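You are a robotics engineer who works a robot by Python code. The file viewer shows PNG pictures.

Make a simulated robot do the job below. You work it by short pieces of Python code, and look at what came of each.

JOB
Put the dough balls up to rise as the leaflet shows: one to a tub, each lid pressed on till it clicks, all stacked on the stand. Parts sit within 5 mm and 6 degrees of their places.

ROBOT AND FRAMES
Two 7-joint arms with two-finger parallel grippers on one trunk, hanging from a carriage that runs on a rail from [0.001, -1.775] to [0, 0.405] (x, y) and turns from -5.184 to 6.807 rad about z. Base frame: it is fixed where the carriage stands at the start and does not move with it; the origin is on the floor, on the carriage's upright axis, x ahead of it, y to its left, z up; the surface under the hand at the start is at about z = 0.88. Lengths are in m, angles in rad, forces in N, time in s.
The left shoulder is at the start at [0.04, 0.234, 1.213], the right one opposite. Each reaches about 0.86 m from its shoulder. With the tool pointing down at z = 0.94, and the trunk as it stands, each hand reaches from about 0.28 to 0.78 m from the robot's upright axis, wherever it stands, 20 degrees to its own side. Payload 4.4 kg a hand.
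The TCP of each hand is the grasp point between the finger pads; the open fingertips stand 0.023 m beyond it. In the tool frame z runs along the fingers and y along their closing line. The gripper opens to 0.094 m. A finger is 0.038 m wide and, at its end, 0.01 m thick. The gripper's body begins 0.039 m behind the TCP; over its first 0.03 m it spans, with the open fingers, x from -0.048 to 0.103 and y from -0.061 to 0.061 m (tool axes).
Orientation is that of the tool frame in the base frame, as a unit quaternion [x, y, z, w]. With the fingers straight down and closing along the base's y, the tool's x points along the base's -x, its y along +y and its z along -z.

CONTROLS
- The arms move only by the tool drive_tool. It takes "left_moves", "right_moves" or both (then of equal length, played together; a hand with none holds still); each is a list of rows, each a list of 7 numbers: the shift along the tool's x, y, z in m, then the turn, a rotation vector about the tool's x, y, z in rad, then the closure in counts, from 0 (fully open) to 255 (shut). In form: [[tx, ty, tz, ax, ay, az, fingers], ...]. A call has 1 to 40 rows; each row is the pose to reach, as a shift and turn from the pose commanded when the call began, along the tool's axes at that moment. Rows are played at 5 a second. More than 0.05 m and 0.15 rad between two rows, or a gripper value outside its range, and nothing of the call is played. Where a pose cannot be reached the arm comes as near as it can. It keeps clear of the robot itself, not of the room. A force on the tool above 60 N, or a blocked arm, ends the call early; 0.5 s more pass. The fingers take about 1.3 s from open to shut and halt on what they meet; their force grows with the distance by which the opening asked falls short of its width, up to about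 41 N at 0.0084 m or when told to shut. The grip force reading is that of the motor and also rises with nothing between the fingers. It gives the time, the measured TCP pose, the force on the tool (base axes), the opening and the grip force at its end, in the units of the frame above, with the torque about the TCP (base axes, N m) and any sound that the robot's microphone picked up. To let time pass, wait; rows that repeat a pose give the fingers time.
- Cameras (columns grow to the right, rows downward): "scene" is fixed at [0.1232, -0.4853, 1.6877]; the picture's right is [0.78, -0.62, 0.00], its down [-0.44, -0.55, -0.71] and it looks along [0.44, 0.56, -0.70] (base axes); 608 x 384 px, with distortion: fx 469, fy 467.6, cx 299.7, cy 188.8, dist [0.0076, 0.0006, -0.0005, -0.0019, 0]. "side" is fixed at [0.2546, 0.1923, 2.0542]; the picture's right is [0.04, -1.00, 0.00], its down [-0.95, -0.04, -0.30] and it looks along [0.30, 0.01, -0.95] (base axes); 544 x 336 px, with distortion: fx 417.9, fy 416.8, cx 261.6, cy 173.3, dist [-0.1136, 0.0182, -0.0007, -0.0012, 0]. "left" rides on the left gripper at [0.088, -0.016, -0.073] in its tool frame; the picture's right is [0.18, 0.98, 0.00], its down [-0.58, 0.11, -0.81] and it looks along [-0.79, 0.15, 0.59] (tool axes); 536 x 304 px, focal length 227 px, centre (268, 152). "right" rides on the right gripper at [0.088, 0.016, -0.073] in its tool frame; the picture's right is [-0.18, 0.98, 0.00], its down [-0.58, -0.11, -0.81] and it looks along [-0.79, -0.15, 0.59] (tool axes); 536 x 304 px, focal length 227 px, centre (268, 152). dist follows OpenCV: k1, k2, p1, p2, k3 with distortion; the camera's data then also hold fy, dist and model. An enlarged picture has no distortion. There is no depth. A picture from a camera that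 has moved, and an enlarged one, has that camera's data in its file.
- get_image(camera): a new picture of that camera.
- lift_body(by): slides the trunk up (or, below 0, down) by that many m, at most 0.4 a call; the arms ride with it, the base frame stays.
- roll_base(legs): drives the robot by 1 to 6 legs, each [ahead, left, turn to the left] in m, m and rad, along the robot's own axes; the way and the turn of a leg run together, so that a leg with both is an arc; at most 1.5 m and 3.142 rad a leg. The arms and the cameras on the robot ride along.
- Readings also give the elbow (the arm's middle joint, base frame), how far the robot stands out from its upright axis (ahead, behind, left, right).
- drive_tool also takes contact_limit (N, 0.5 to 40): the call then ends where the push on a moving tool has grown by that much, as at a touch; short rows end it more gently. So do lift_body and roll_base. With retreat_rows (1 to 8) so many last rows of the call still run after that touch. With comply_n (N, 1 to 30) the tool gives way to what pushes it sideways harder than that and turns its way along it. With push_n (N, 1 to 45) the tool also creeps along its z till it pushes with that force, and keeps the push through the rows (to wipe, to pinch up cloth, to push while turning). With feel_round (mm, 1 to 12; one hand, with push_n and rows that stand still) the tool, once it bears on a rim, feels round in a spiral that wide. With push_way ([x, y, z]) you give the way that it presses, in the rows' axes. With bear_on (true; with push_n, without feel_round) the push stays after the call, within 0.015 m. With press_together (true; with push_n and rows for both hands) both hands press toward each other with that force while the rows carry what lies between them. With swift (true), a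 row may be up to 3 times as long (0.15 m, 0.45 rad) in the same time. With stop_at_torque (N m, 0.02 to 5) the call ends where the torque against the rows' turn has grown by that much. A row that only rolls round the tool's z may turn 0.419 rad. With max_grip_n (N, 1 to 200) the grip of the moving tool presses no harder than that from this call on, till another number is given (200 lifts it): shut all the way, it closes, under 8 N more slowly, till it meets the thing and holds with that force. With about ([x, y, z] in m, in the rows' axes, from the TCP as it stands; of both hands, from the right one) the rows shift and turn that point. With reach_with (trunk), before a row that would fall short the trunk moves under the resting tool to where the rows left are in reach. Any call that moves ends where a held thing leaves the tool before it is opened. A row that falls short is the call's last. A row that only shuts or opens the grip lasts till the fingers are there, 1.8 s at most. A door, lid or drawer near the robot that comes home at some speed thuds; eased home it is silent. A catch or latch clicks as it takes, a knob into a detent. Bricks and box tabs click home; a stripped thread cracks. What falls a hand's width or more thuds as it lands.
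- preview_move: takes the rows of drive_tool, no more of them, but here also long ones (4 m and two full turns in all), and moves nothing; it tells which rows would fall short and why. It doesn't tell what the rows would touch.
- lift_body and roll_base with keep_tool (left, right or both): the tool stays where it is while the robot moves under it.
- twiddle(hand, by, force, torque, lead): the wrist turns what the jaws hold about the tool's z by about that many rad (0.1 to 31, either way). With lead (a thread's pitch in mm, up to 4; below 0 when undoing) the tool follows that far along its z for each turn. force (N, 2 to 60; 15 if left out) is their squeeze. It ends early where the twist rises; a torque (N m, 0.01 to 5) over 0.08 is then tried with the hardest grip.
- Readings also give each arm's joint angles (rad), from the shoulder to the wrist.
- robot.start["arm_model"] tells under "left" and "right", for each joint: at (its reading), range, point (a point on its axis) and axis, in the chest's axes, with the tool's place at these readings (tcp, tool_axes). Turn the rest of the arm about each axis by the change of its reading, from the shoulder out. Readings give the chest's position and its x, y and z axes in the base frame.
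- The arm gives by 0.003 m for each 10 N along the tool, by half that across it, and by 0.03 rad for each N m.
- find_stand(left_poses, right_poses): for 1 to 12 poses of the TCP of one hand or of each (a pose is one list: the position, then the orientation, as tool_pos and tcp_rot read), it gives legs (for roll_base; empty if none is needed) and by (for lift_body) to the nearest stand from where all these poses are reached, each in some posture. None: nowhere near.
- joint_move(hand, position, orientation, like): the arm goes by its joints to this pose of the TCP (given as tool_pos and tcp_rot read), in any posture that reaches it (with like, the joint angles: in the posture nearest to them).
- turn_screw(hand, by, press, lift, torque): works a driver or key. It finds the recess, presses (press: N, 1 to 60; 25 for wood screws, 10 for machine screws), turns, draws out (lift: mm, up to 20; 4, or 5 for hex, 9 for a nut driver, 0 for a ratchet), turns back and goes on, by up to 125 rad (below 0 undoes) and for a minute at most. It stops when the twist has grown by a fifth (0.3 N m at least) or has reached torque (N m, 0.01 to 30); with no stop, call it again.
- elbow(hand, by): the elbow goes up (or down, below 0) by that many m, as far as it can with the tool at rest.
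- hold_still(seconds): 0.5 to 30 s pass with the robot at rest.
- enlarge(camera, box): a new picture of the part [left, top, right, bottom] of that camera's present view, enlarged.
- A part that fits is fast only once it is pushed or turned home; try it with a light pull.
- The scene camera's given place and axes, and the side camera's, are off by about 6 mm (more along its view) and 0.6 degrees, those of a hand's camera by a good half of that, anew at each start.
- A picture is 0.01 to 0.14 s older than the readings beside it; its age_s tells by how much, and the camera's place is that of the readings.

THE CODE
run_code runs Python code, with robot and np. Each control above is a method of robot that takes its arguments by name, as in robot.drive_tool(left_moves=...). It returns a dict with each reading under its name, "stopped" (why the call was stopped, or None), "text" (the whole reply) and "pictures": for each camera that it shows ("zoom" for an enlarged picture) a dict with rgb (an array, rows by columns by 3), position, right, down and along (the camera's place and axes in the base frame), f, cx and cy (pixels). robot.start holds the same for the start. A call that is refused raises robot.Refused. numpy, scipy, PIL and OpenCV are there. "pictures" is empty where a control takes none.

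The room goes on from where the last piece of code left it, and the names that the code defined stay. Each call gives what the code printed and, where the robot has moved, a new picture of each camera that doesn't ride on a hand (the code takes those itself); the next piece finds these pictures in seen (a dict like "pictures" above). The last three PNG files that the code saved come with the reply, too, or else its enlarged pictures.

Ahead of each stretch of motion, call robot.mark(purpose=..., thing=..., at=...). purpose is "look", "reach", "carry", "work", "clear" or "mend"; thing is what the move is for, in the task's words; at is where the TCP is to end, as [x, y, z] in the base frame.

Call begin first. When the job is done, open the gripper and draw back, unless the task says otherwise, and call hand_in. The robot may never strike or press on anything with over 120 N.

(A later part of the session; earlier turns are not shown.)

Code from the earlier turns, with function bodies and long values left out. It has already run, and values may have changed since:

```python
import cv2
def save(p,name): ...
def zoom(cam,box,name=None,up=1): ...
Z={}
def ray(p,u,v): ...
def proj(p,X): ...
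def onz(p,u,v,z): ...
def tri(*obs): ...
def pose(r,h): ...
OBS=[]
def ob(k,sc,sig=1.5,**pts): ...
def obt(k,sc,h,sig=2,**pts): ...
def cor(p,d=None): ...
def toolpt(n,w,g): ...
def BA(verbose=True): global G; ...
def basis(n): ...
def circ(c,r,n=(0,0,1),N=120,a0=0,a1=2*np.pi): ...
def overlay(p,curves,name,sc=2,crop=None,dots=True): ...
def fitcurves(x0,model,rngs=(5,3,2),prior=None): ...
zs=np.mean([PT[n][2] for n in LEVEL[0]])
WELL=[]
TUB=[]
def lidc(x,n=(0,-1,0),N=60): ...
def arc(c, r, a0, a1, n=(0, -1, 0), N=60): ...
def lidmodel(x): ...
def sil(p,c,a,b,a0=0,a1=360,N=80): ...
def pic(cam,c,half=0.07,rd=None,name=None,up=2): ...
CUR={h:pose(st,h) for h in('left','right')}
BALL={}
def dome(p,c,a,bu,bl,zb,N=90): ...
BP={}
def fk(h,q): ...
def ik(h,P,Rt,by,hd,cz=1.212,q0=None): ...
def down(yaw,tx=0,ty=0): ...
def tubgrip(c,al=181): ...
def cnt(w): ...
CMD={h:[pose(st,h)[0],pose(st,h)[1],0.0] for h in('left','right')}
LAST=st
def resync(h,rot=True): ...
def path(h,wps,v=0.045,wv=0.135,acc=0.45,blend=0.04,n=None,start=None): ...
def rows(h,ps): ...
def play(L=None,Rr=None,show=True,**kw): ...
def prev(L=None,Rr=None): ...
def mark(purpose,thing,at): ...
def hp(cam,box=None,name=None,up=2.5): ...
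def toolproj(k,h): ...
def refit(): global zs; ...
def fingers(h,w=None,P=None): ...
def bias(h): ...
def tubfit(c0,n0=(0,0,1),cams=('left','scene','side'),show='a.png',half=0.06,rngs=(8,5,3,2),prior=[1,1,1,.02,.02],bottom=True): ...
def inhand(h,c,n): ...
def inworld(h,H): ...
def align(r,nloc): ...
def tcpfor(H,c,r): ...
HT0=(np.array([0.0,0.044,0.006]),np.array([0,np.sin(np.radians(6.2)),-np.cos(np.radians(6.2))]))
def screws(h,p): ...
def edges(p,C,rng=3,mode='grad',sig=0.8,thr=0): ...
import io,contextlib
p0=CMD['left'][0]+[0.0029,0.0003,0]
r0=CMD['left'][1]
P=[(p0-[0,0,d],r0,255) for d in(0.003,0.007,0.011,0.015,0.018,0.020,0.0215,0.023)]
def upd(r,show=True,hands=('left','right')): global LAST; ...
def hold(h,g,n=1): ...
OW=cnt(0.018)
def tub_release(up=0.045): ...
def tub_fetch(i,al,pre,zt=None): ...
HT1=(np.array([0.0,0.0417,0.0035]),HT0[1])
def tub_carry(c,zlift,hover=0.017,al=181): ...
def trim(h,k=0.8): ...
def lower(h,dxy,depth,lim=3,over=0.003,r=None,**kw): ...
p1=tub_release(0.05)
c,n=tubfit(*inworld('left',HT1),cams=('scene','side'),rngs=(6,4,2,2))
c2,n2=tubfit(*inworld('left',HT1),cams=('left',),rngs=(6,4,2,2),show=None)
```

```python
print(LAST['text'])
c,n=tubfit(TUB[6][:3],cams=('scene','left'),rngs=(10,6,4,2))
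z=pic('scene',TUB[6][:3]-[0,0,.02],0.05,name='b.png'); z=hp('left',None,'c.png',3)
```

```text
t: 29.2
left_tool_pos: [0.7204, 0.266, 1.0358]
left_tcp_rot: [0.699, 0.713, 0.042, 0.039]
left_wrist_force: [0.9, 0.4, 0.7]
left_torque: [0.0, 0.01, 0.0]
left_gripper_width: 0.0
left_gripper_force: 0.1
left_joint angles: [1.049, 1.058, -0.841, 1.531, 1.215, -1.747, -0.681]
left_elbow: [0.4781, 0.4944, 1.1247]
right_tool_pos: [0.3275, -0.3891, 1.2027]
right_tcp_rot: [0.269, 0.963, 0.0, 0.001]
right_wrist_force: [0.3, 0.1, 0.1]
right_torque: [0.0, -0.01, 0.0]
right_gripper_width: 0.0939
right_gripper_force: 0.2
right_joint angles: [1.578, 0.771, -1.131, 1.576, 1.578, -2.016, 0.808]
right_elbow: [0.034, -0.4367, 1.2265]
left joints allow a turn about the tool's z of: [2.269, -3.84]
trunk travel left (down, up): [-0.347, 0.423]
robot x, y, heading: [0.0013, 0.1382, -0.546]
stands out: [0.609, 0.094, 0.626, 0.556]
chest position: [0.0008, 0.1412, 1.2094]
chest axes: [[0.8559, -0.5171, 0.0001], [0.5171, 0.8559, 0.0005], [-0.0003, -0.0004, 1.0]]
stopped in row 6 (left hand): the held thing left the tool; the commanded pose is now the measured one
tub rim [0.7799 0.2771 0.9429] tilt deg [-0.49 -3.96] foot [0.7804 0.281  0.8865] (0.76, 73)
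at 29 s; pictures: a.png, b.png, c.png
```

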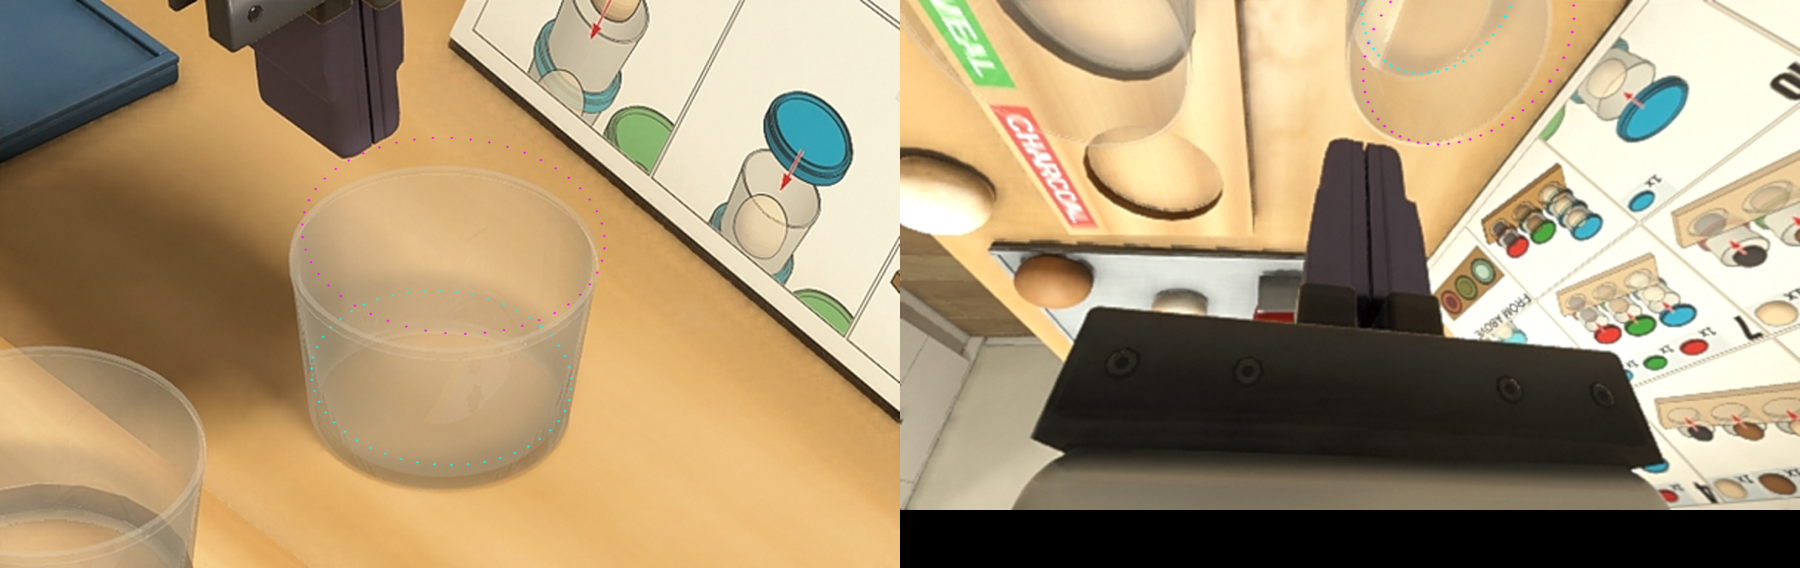

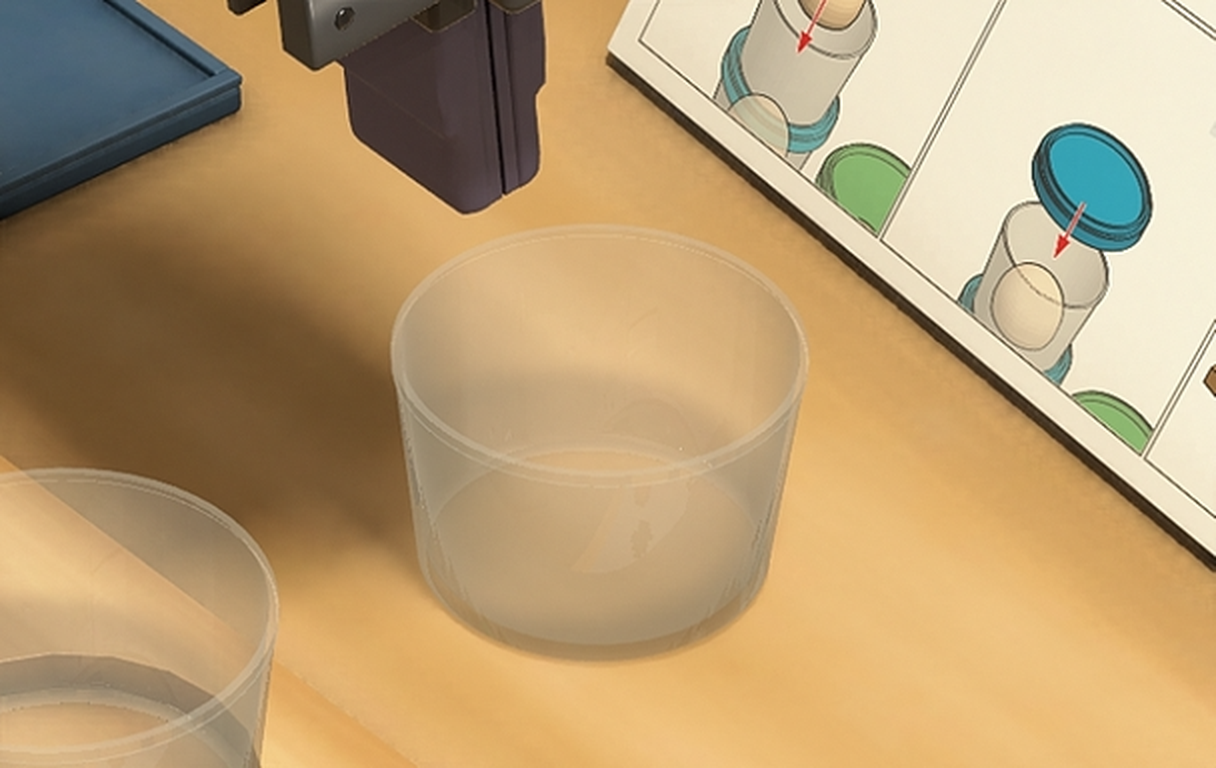

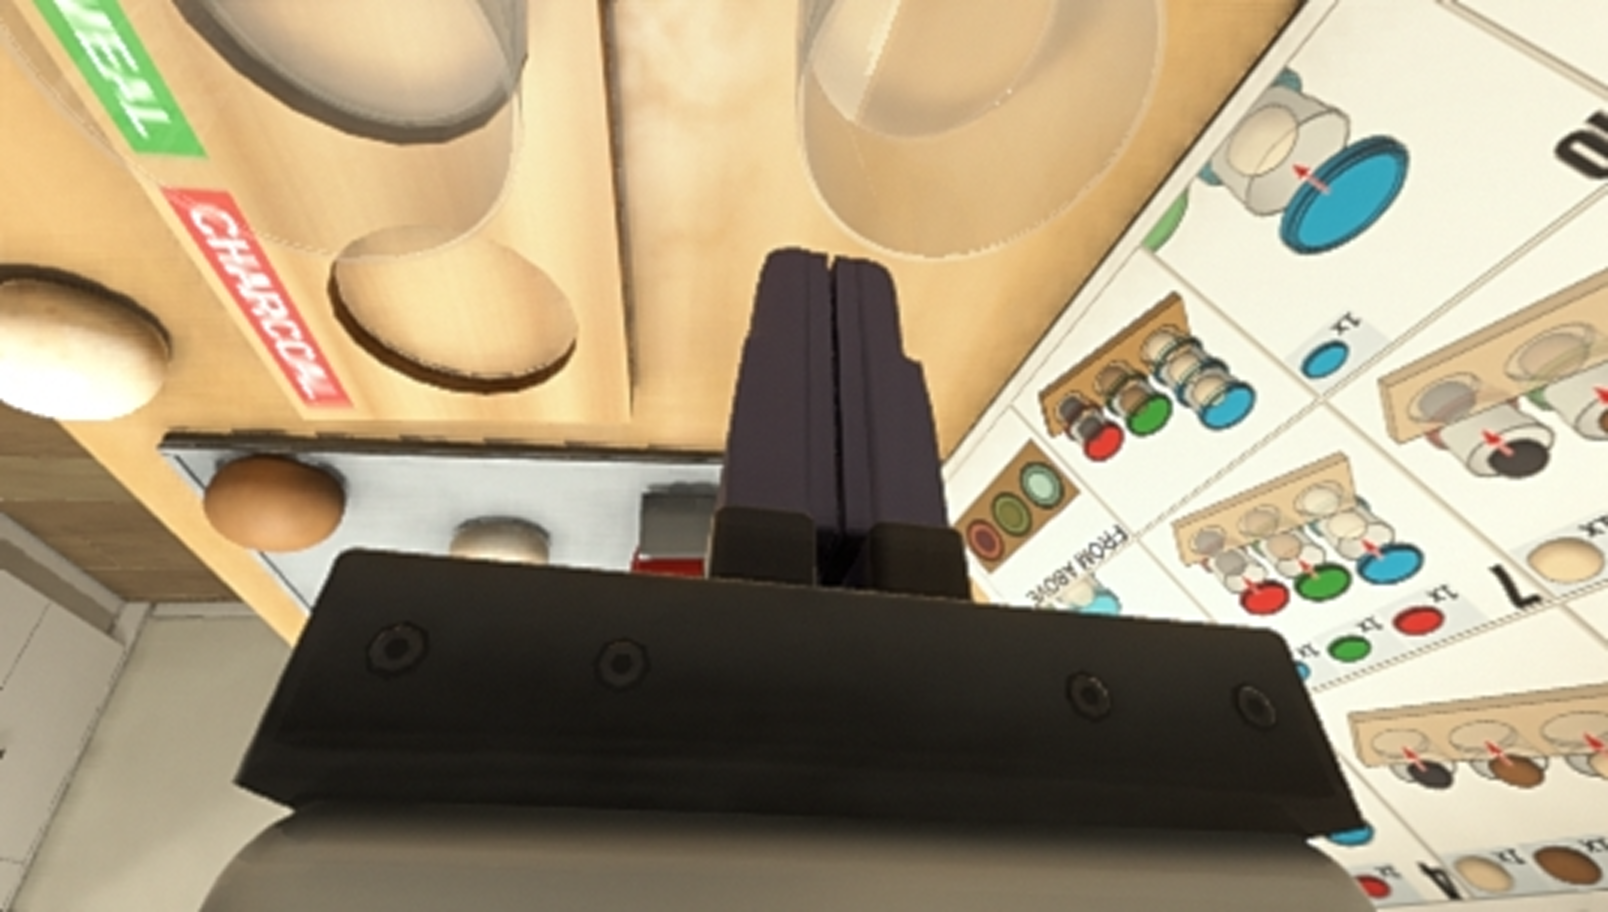

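```python
TH=0.0575
zz=pic('scene',TUB[6][:3]-[0,0,.02],0.05); c0=onz(cor(zz),600/2,352/2,0.938); print(c0)
c,n=tubfit(c0,cams=('scene','left'),rngs=(4,3,2),prior=[1,1,.0005,.002,.002])
TUB[6][:3]=c
CMD['left'][0]=CUR['left'][0].copy(); CMD['left'][1]=CUR['left'][1]
```

```text
[0.7735 0.2735 0.938 ]
tub rim [0.7741 0.2744 0.9387] tilt deg [ 0.19 -0.02] foot [0.7739 0.2744 0.8812] (0.27, 245)
at 29 s; pictures: a.png
```

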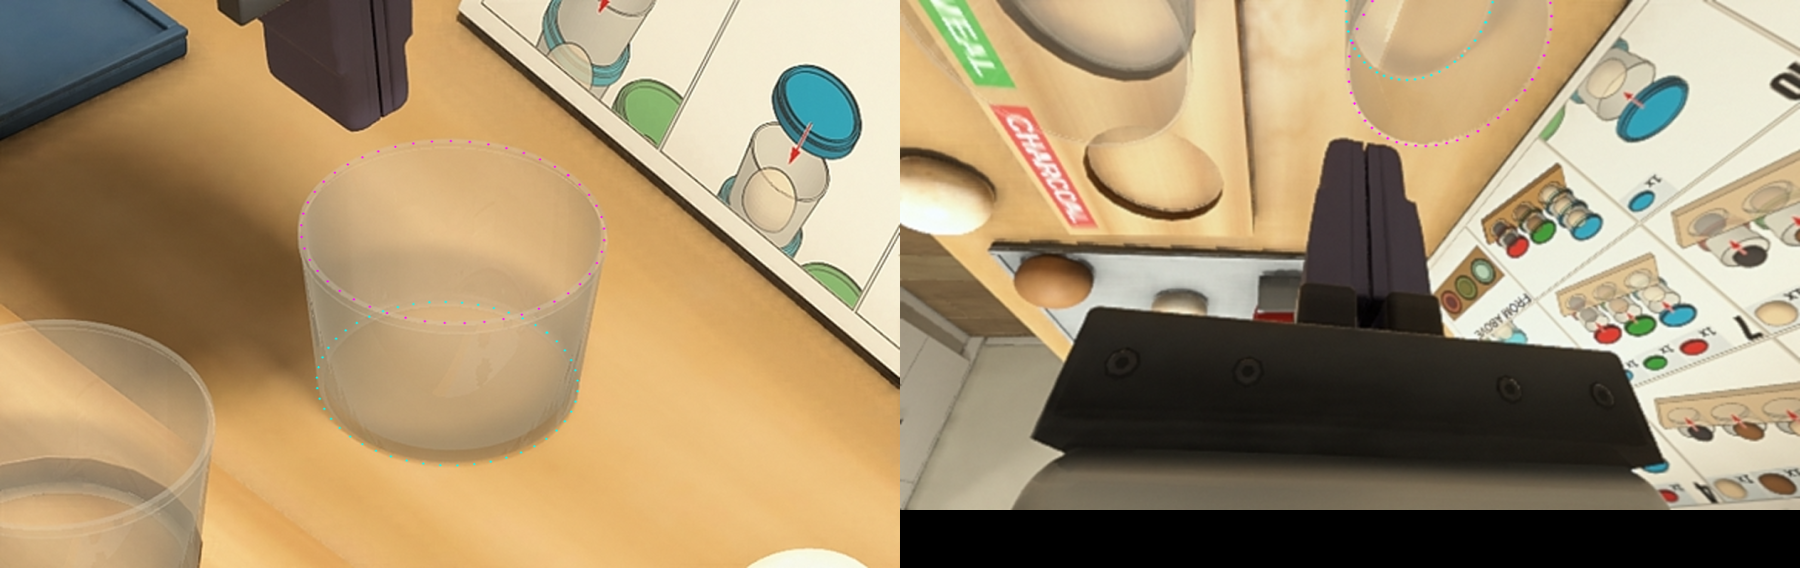

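```python
def tub_fetch(i,al,pre,purpose='reach'):
    pg,rg=tubgrip(TUB[i],al); back=-rg.apply([0,0,1]); pg=pg-back*0.0055+0.001*rg.apply([0,1,0]); mark(purpose,'tub',pg)
    P=path('left',pre+[(pg+back*0.065,rg,OW),(pg+back*0.03,rg,OW,0.03),(pg,rg,OW,0.015)],blend=0.02); P.append((pg,rg,255)); play(P,max_grip_n=15)
tub_fetch(6,181,[],'mend')
HT1=(np.array([0.0,0.0415,-0.001]),HT0[1])
c,n=tubfit(*inworld('left',HT1),cams=('scene','left'),rngs=(6,4,2,2)); print(inhand('left',c,n))
```

```text
t 31.9 stopped: -
  left [0.7323 0.2728 0.9354] err [-0.4 -0.8  0.1] [-5.  2. -1.] w 0.0072 grip 28.6 F [0.6, 0.5, 0.2] T [-0.01, -0.05, 0.03] elb [0.47 0.49 1.09]
tub rim [0.7745 0.2741 0.9381] tilt deg [-0.13  0.54] foot [0.7746 0.2736 0.8806] (0.27, 251)
(array([0.0006, 0.0422, 0.0018]), array([ 0.0043,  0.1038, -0.9946]))
at 32 s; pictures: scene, side, a.png
```

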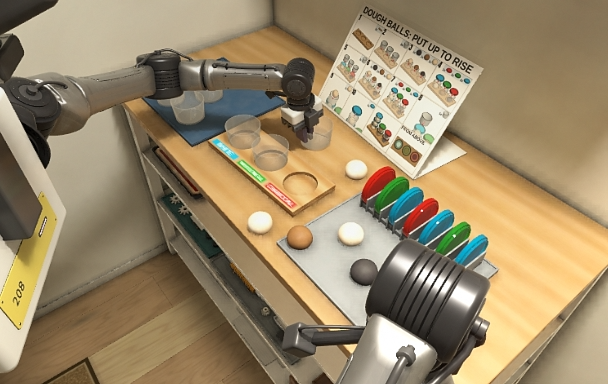

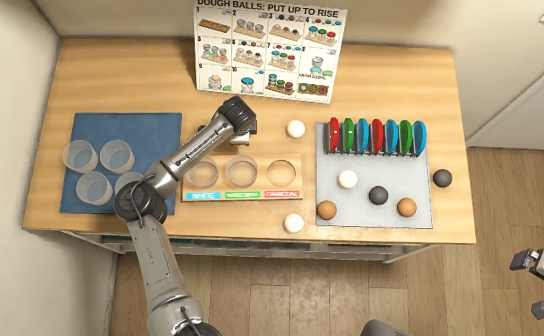

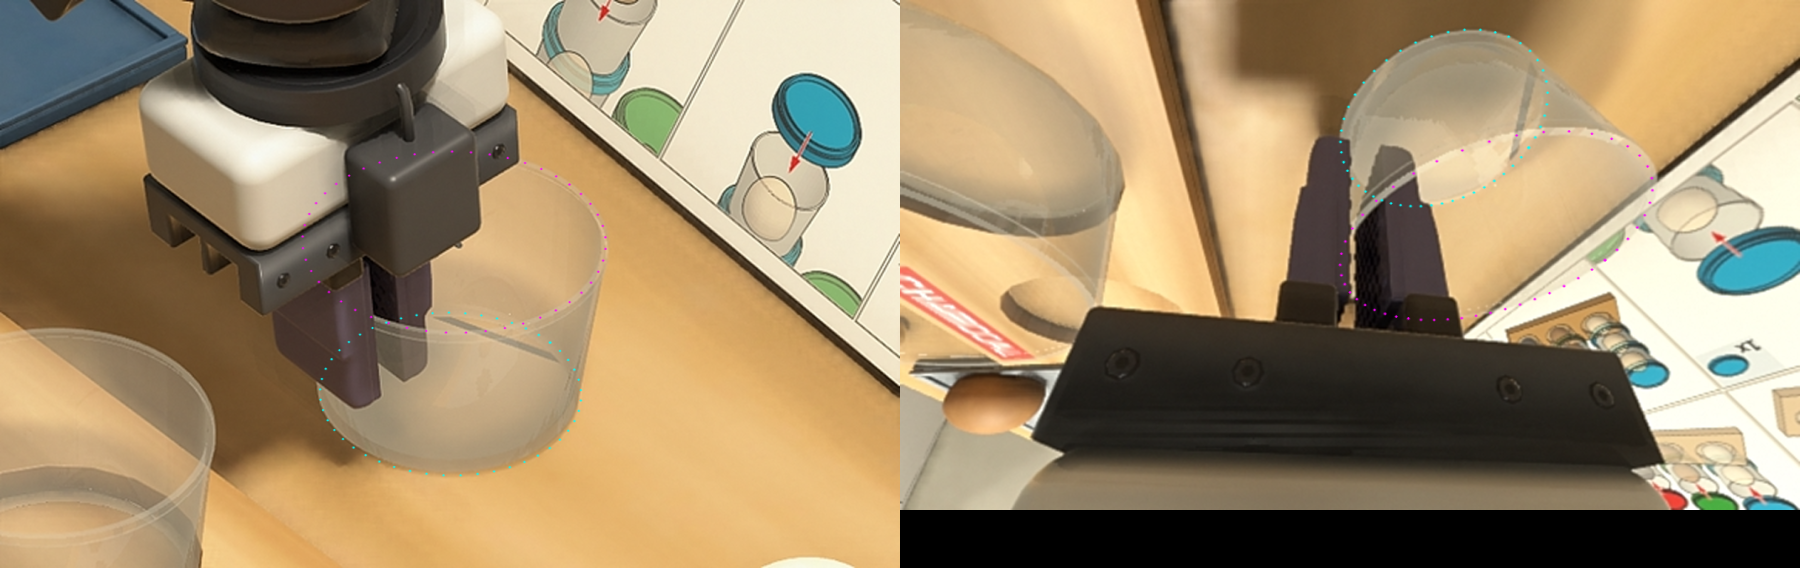

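```python
HT1=(np.array([0.0,0.0415,0.001]),HT0[1])
pp,rp=tcpfor(HT1,np.r_[WELL[2][:2],0.9487],down(91,-6.2)); p0=CMD['left'][0]; mark('carry','tub',pp)
r=play(path('left',[(p0+[0,0,.05],None,None,0.025),([0.69,0.172,0.988],rp,None,0.035),(pp+[0,0,.04],rp,None,0.035),(pp+[0,0,.015],rp,None,0.02)],blend=0.03))
if not r['stopped']:
    c,n=tubfit(*inworld('left',HT1),cams=('scene','side'),rngs=(6,4,2,2)); print(inhand('left',c,n),WELL[2])
    c2,n2=tubfit(*inworld('left',HT1),cams=('left',),rngs=(6,4,2,2),show=None); print(inhand('left',c2,n2))
```

```text
t 34.6 stopped: -
  left [0.5854 0.1523 0.9612] err [-0.4  0.3  1. ] [-5.  5. -1.] w 0.0071 grip 27.3 F [-0.3, 0.5, 0.0] T [0.02, 0.01, -0.02] elb [0.47 0.46 1.07]
tub rim [0.6254 0.1502 0.9671] tilt deg [-0.26 -1.13] foot [0.6256 0.1513 0.9096] (0.4, 189)
(array([-0.0028,  0.0403, -0.0018]), array([-0.0248,  0.0982, -0.9949])) [0.6272 0.1527 0.0421]
tub rim [0.6287 0.1518 0.9625] tilt deg [0.28 0.37] foot [0.6284 0.1514 0.905 ] (0.26, 139)
(array([-0.0012,  0.0432,  0.0032]), array([ 0.0012,  0.108 , -0.9941]))
at 35 s; pictures: scene, side, a.png
```

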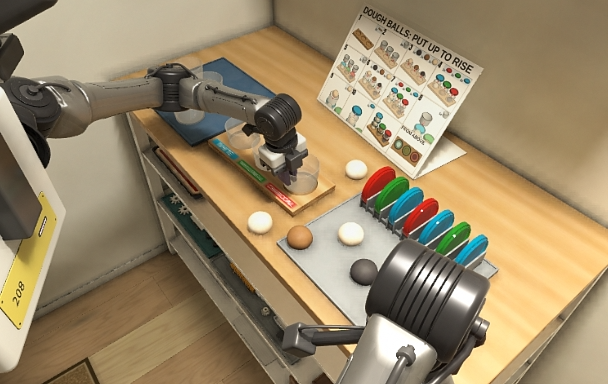

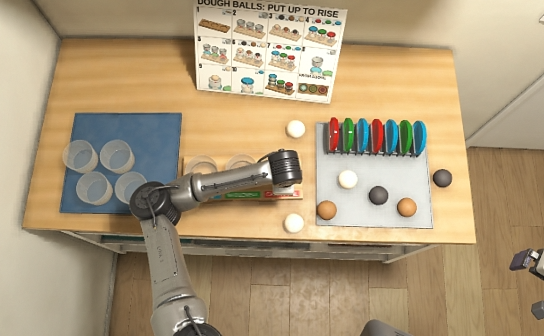

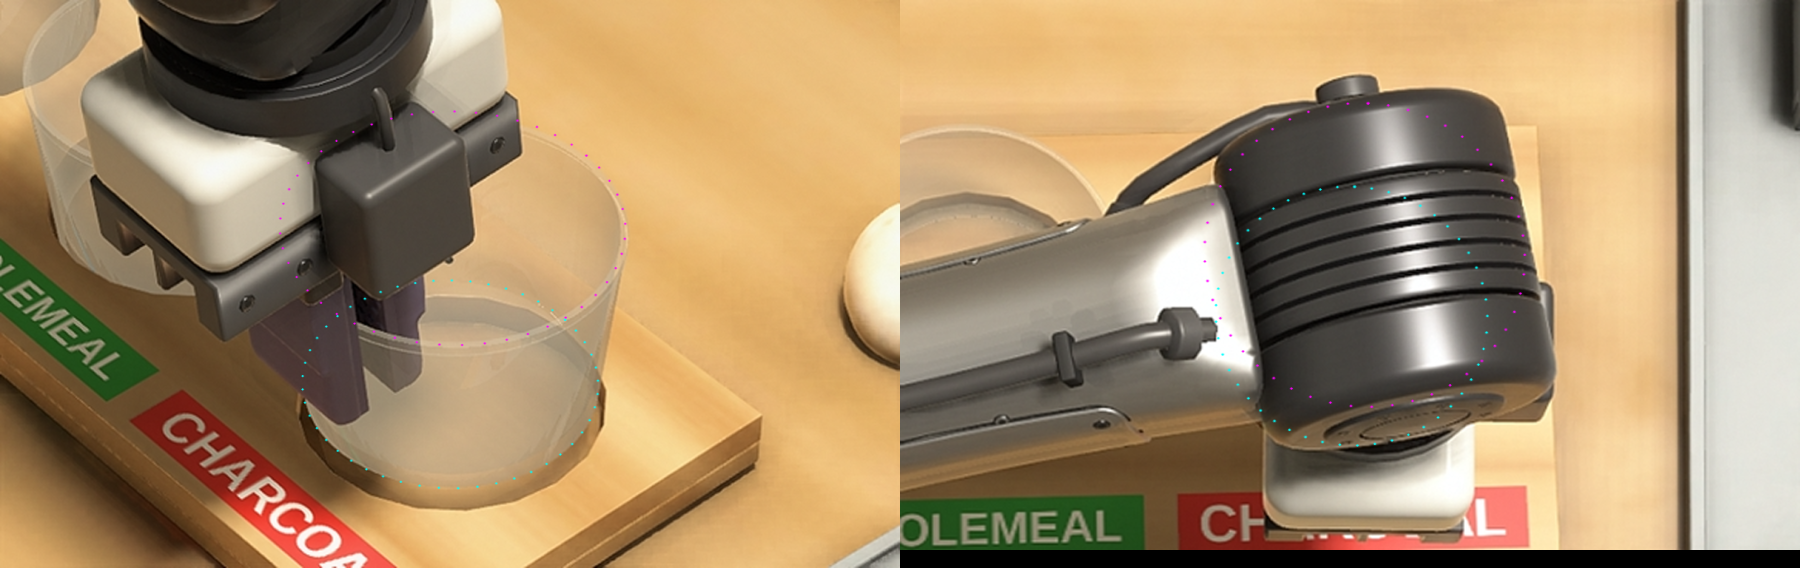

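```python
c,n=tubfit(c2,n2,cams=('scene','left'),rngs=(4,3,2,2)); print(inhand('left',c,n))
foot=c-n*TH; d=WELL[2][:2]-foot[:2]; print(d); assert np.abs(d).max()<0.003
trim('left'); mark('carry','tub',CMD['left'][0]-[0,0,.014])
lower('left',d,c[2]-0.9487)
c,n=tubfit(*inworld('left',inhand('left',np.r_[WELL[2][:2],0.9487],np.array([0,0,1.]))),cams=('scene','left'),rngs=(4,2,2),bottom=False)
```

```text
tub rim [0.6284 0.152  0.9629] tilt deg [0.3  0.51] foot [0.6281 0.1515 0.9054] (0.44, 227)
(array([-0.001 ,  0.0429,  0.0027]), array([ 0.0037,  0.1084, -0.9941]))
[-0.0009  0.0012]
t 36.5 stopped: stopped in row 7 (left hand): the force on the tool changed by as much as was asked; the commanded pose now li
  left [0.5843 0.1512 0.9461] err [-0.3 -2.3  2.3] [-5.  2. -1.] w 0.0071 grip 28.0 F [-1.6, -0.7, -0.2] T [0.01, 0.01, 0.02] elb [0.47 0.46 1.06]
tub rim [0.6269 0.1538 0.9491] tilt deg [ 0.09 -0.04] foot [0.6268 0.1539 0.8916] (0.25, 138)
at 37 s; pictures: scene, side, a.png
```

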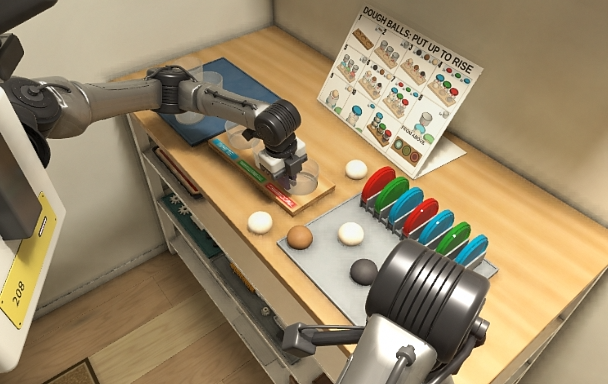

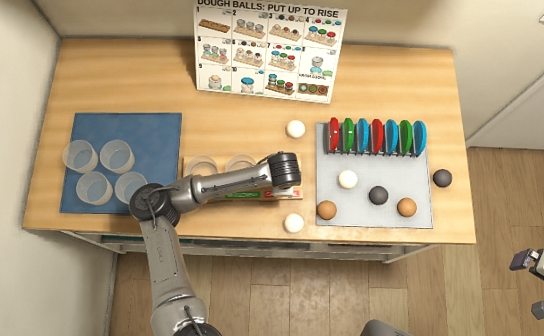

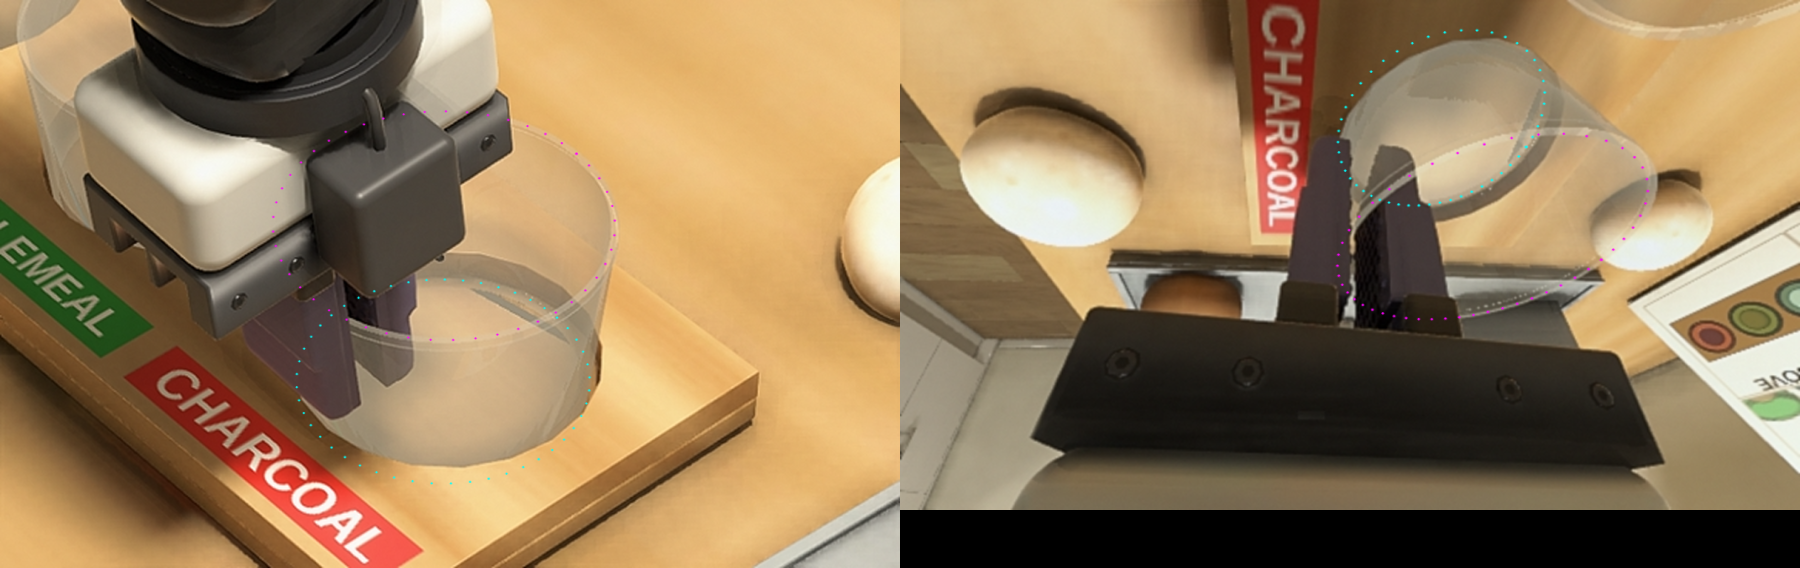

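```python
def trim(h,k=0.4): CMD[h][0]=CMD[h][0]+k*(CUR[h][0]-CMD[h][0])
BZ={k:(0.8805 if k in('W1','W2','C2') else 0.8875) for k in BALL}
for k in BALL:
    zb=BZ[k]; x,q=fitcurves(np.r_[BALL[k][:2],zb+0.0105,0.0282,0.027,0.014],lambda x:[(P,dome(P,x[:3],x[3],x[4],x[5],zb),'grad') for P in BP[k]],rngs=(5,3,2),prior=[1,1,.0003,.0003,.0005,.0005]); BALL[k]=x; print(k,x,q)
p1=tub_release(0.05)
GH=0.015
pg=np.r_[BALL['W2'][:2],BZ['W2']+GH+0.023]; rg=down(91); BO=cnt(0.072)
mark('reach','white dough ball',pg)
P=path('left',[(p1,None,None,0.03),(np.r_[pg[:2],1.0],rg,BO),(pg+[0,0,0.035],rg,BO,0.025)],blend=0.02); play(P)
z=hp('left'); x=BALL['W2']; overlay(z,[dome(z,x[:3],*x[3:],BZ['W2']),fingers('left')],'a.png',2.5)
print(tubfit([*WELL[2][:2],0.9487],cams=('scene','side'),show='b.png',bottom=False))
```

```text
W1 [0.4827 0.1132 0.8901 0.0282 0.0268 0.014 ] (0.35, 172)
W2 [0.7721 0.1114 0.8909 0.0283 0.0258 0.0139] (0.45, 174)
W3 [ 0.6155 -0.0406  0.898   0.0283  0.0277  0.0193] (0.3, 174)
B1 [0.5228 0.0207 0.8979 0.0282 0.0276 0.014 ] (0.39, 170)
B2 [ 0.5375 -0.2106  0.898   0.0282  0.0279  0.0173] (0.32, 169)
C1 [ 0.5708 -0.1295  0.898   0.0283  0.0271  0.014 ] (0.41, 138)
C2 [ 0.6323 -0.3291  0.888   0.0281  0.0325  0.014 ] (0.25, 148)
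t 39.8 stopped: -
  left [0.7721 0.1105 0.9553] err [ 0.  -0.9  1.8] [ 0.  0. -0.] w 0.0724 grip 0.0 F [0.3, 0.1, -0.6] T [0.03, 0.01, 0.0] elb [0.52 0.31 1.1 ]
tub rim [0.6269 0.1537 0.9489] tilt deg [-0.01  0.03] foot [0.6269 0.1537 0.8914] (0.24, 238)
(array([0.6269, 0.1537, 0.9489]), array([-0.0002,  0.0005,  1.    ]))
at 40 s; pictures: scene, side, a.png, b.png
```

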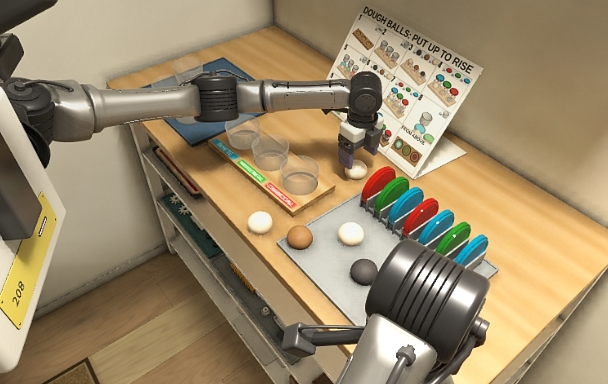

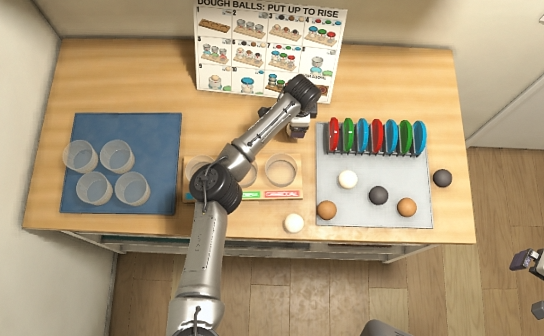

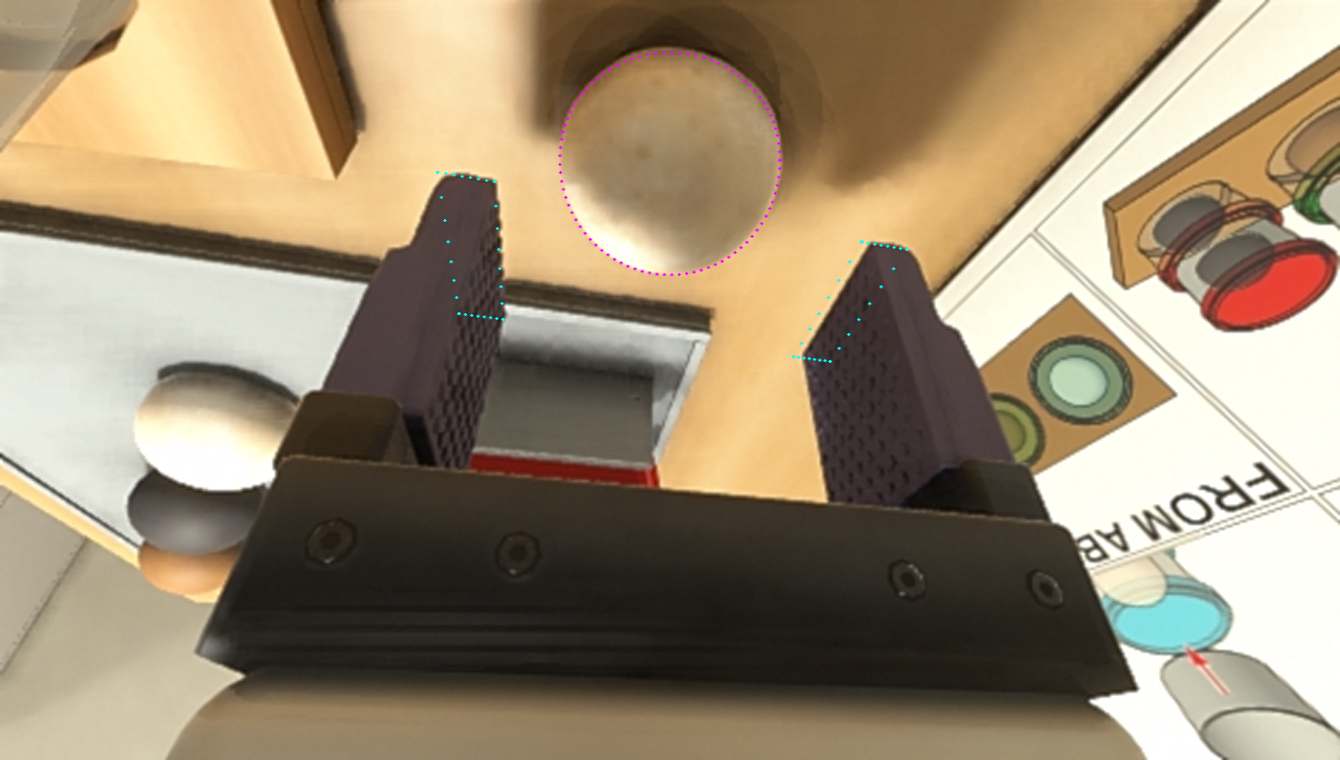

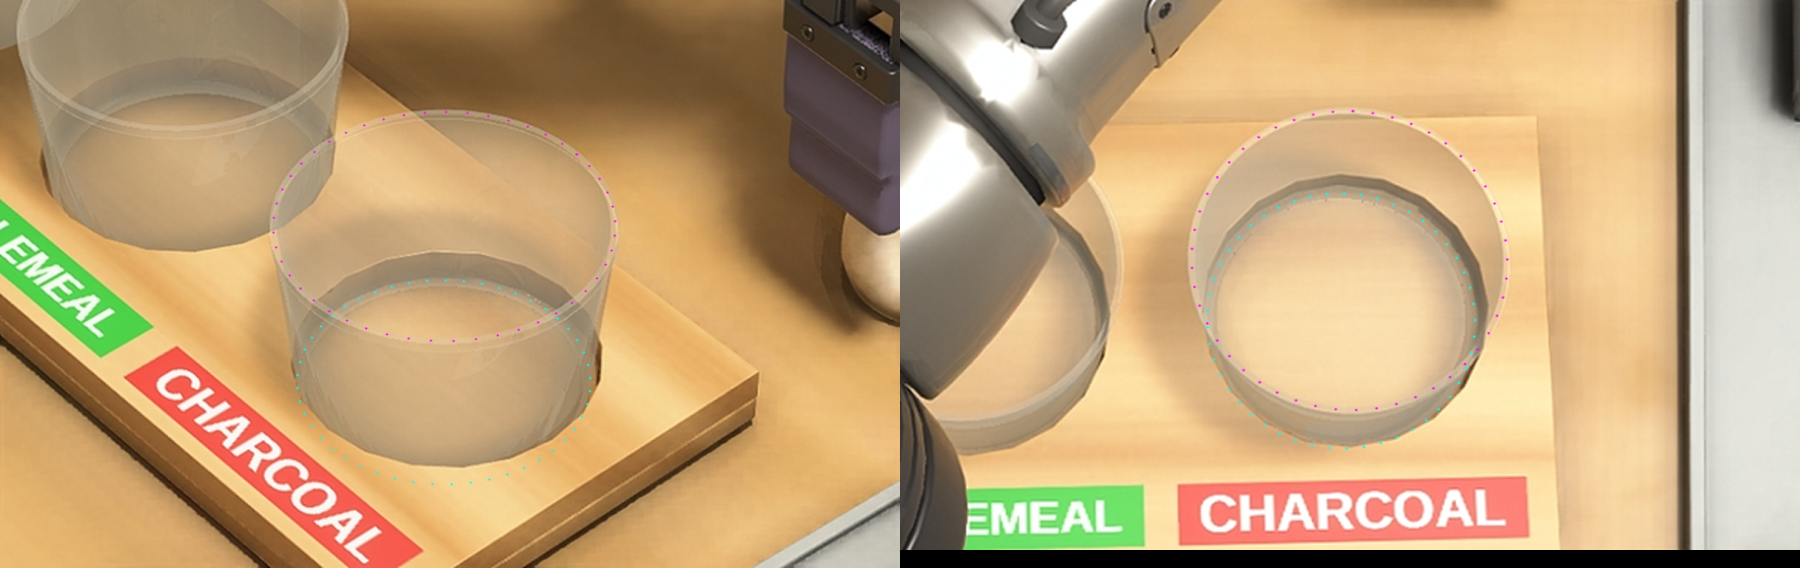

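```python
TC={0:np.array([0.6133,0.3764,0.9488]),1:np.array([0.6207,0.2638,0.9488]),2:np.array([0.6269,0.1537,0.9489])}
trim('left',0.6)
P=path('left',[(pg+[0,0.0005,0],rg,None,0.02)]); P.append((P[-1][0],rg,255)); play(P,max_grip_n=10)
z=hp('left',None,'a.png',2.5); z=pic('scene',x[:3],0.04,name='b.png')
```

```text
t 42.8 stopped: -
  left [0.7726 0.1115 0.919 ] err [ 0.5 -0.4  0.5] [ 1. -1. -0.] w 0.0545 grip 9.8 F [0.4, -0.1, 0.8] T [-0.01, 0.01, -0.01] elb [0.51 0.31 1.09]
at 43 s; pictures: scene, side, a.png, b.png
```

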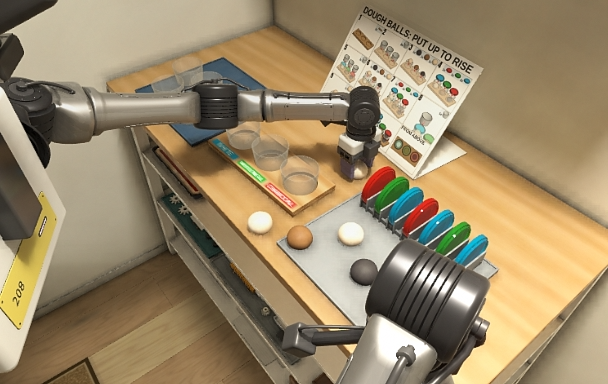

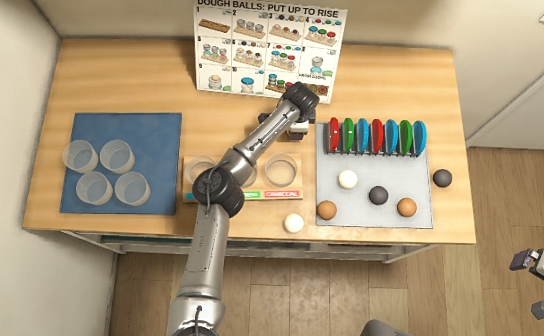

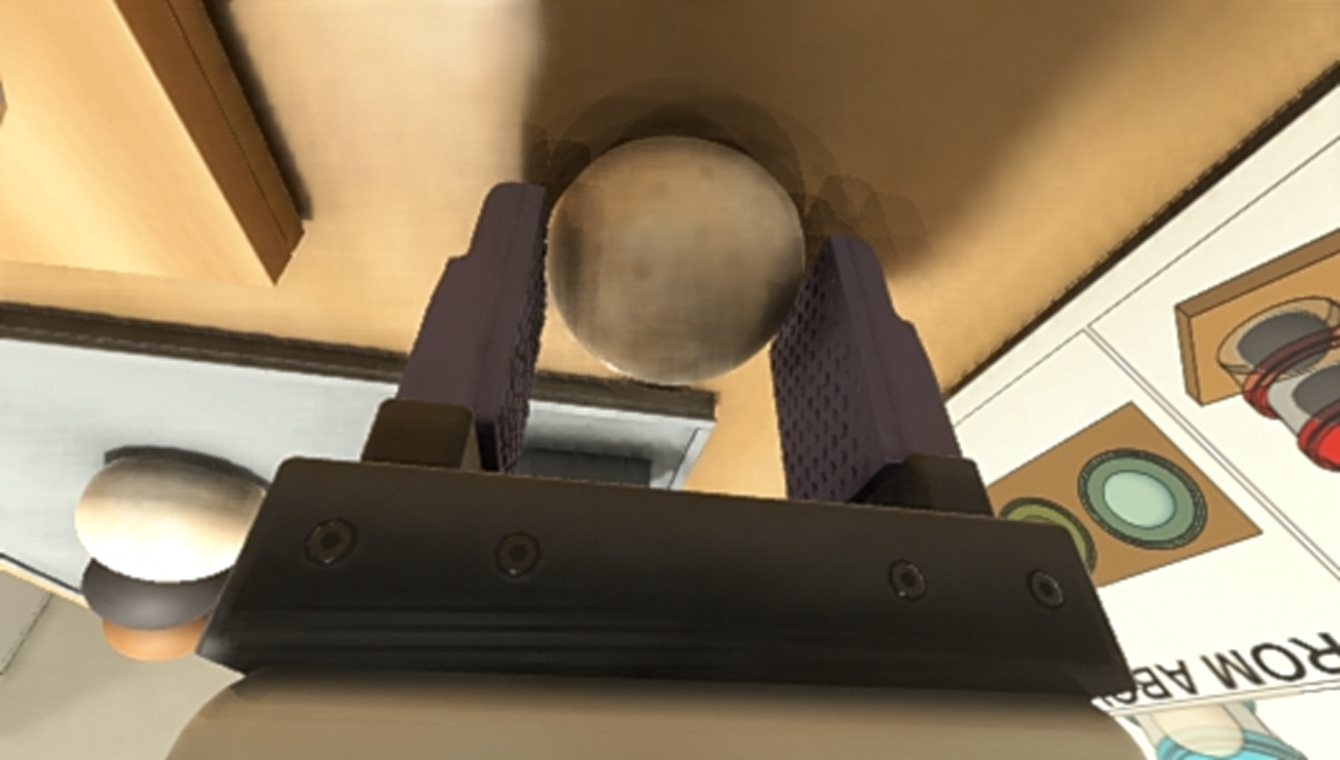

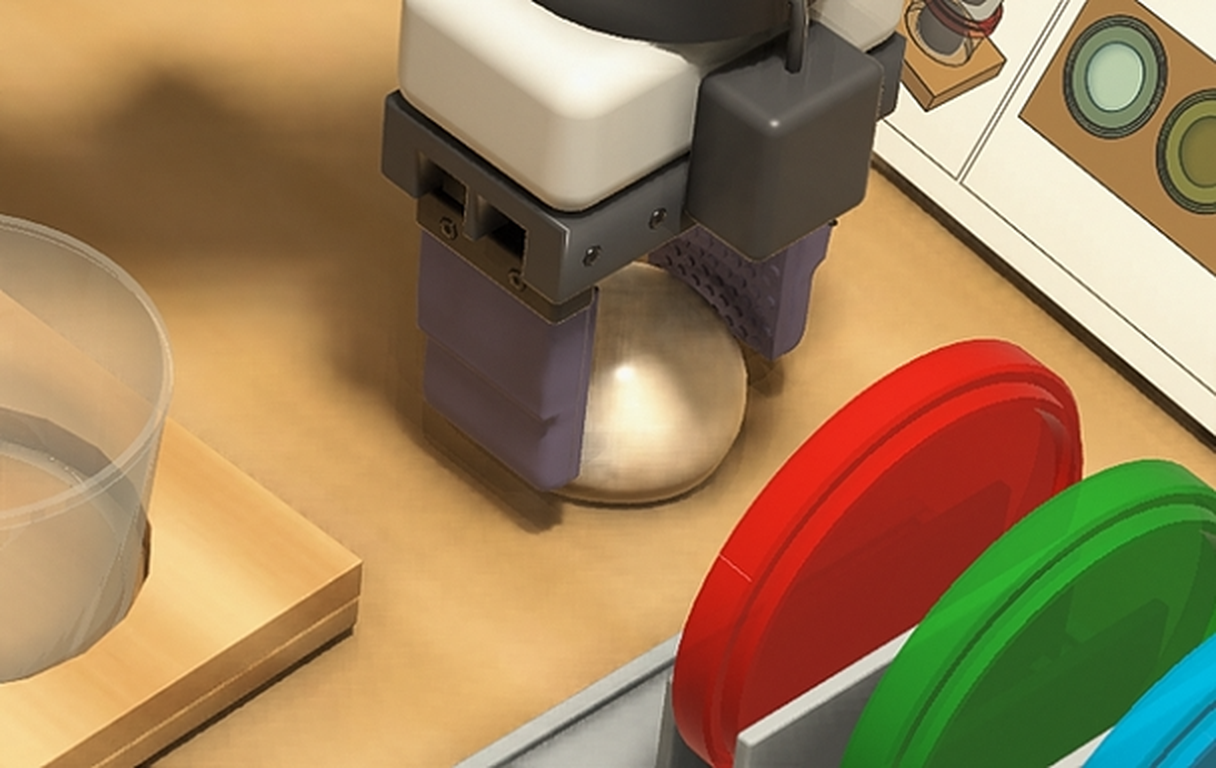

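```python
p0=CMD['left'][0]; T=TC[0]; ph=np.r_[T[:2],T[2]+0.023+0.004]
mark('carry','white dough ball',ph-[0,0,0.02])
r=play(path('left',[(p0+[0,0,.045],None,None,0.02),([0.73,0.29,1.008],None,None,0.04),(np.r_[T[:2],1.012],None,None,0.035),(ph,None,None,0.02)],blend=0.03))
def ballfit(h,cams,show='a.png',extra=[]):
    t,r,w=CUR[h]; c0=t+r.apply([0,0,0.023+GH-0.0105]); ps=[hp(c) if c in('left','right') else pic(c,c0,0.05) for c in cams]
    x,q=fitcurves(c0,lambda x:[(P,dome(P,x,0.0283,0.027,0.014,x[2]-0.0105),'grad') for P in ps],rngs=(6,4,2),prior=[1,1,.001])
    ims=[overlay(P,[dome(P,x,0.0283,0.027,0.014,x[2]-0.0105,50),fingers(h)]+extra,None,2) for P in ps]; H=min(i.shape[0] for i in ims)
    if show: save(cv2.resize(np.hstack([cv2.resize(i,(int(i.shape[1]*H/i.shape[0]),H)) for i in ims]),None,fx=.85,fy=.85,interpolation=cv2.INTER_AREA),show)
    print('ball',x,'in hand',r.inv().apply(x-t),q); return x
x=ballfit('left',('left','scene'),extra=[circ(T,0.045,N=60)])
print(tubfit(T,cams=('left',),show=None,bottom=False,prior=[1,1,.0003,.001,.001],rngs=(4,3,2)))
```

```text
t 45.6 stopped: stopped in row 12 (left hand): the held thing left the tool; the commanded pose is now the measured one
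  left [0.6616 0.34   1.0111] err [ 48.3 -36.4  35.3] [ 1. -1. -0.] w 0.0461 grip 0.1 F [0.6, -0.9, -0.8] T [0.05, -0.01, -0.02] elb [0.43 0.57 1.14]
ball [0.6607 0.3429 0.9829] in hand [ 0.0029 -0.0009  0.0282] (0.69, 85)
tub rim [0.6126 0.377  0.9505] tilt deg [0. 0.] foot [0.6126 0.377  0.893 ] (0.21, 55)
(array([0.6126, 0.377 , 0.9505]), array([0., 0., 1.]))
at 48 s; pictures: scene, side, a.png
```

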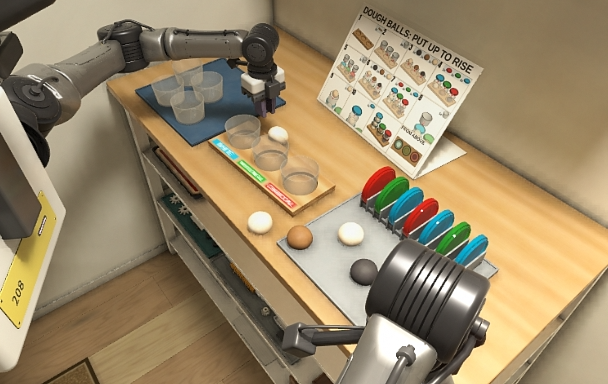

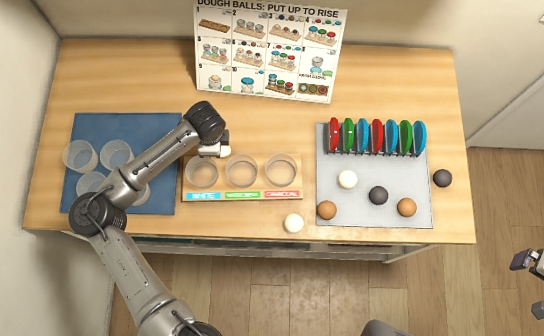

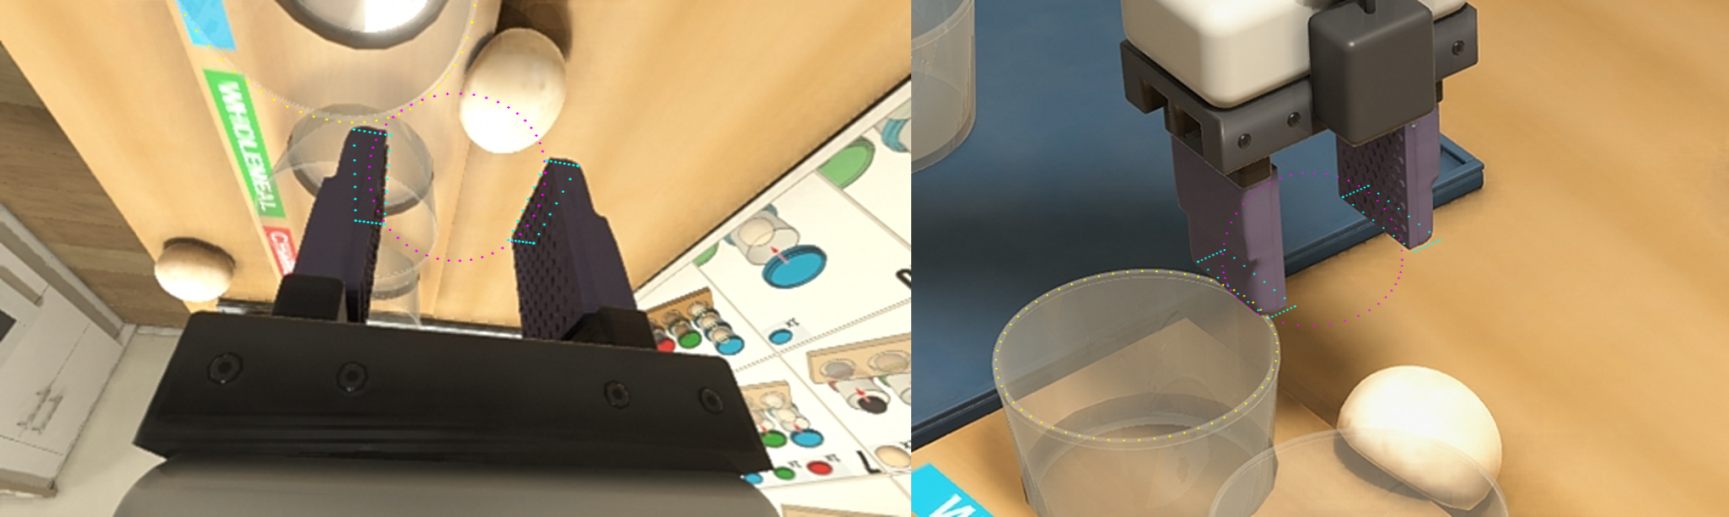

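```python
print(LAST['text'][-400:])
cb=np.array([0.70,0.325,0.90])
Z['scene_b']=pic('scene',cb,0.04,name='a.png'); Z['side_b']=pic('side',cb,0.04,name='b.png'); Z['left_b']=hp('left',[220,0,400,110],'c.png',2.5)
```

```text
the tool's z of: [2.269, -3.665]
trunk travel left (down, up): [-0.349, 0.421]
robot x, y, heading: [0.0013, 0.1379, -0.547]
stands out: [0.611, 0.094, 0.66, 0.558]
chest position: [0.0007, 0.1388, 1.2126]
chest axes: [[0.8558, -0.5173, 0.0017], [0.5173, 0.8558, -0.001], [-0.0009, 0.0018, 1.0]]
stopped in row 12 (left hand): the held thing left the tool; the commanded pose is now the measured one
at 48 s; pictures: a.png, b.png, c.png
```

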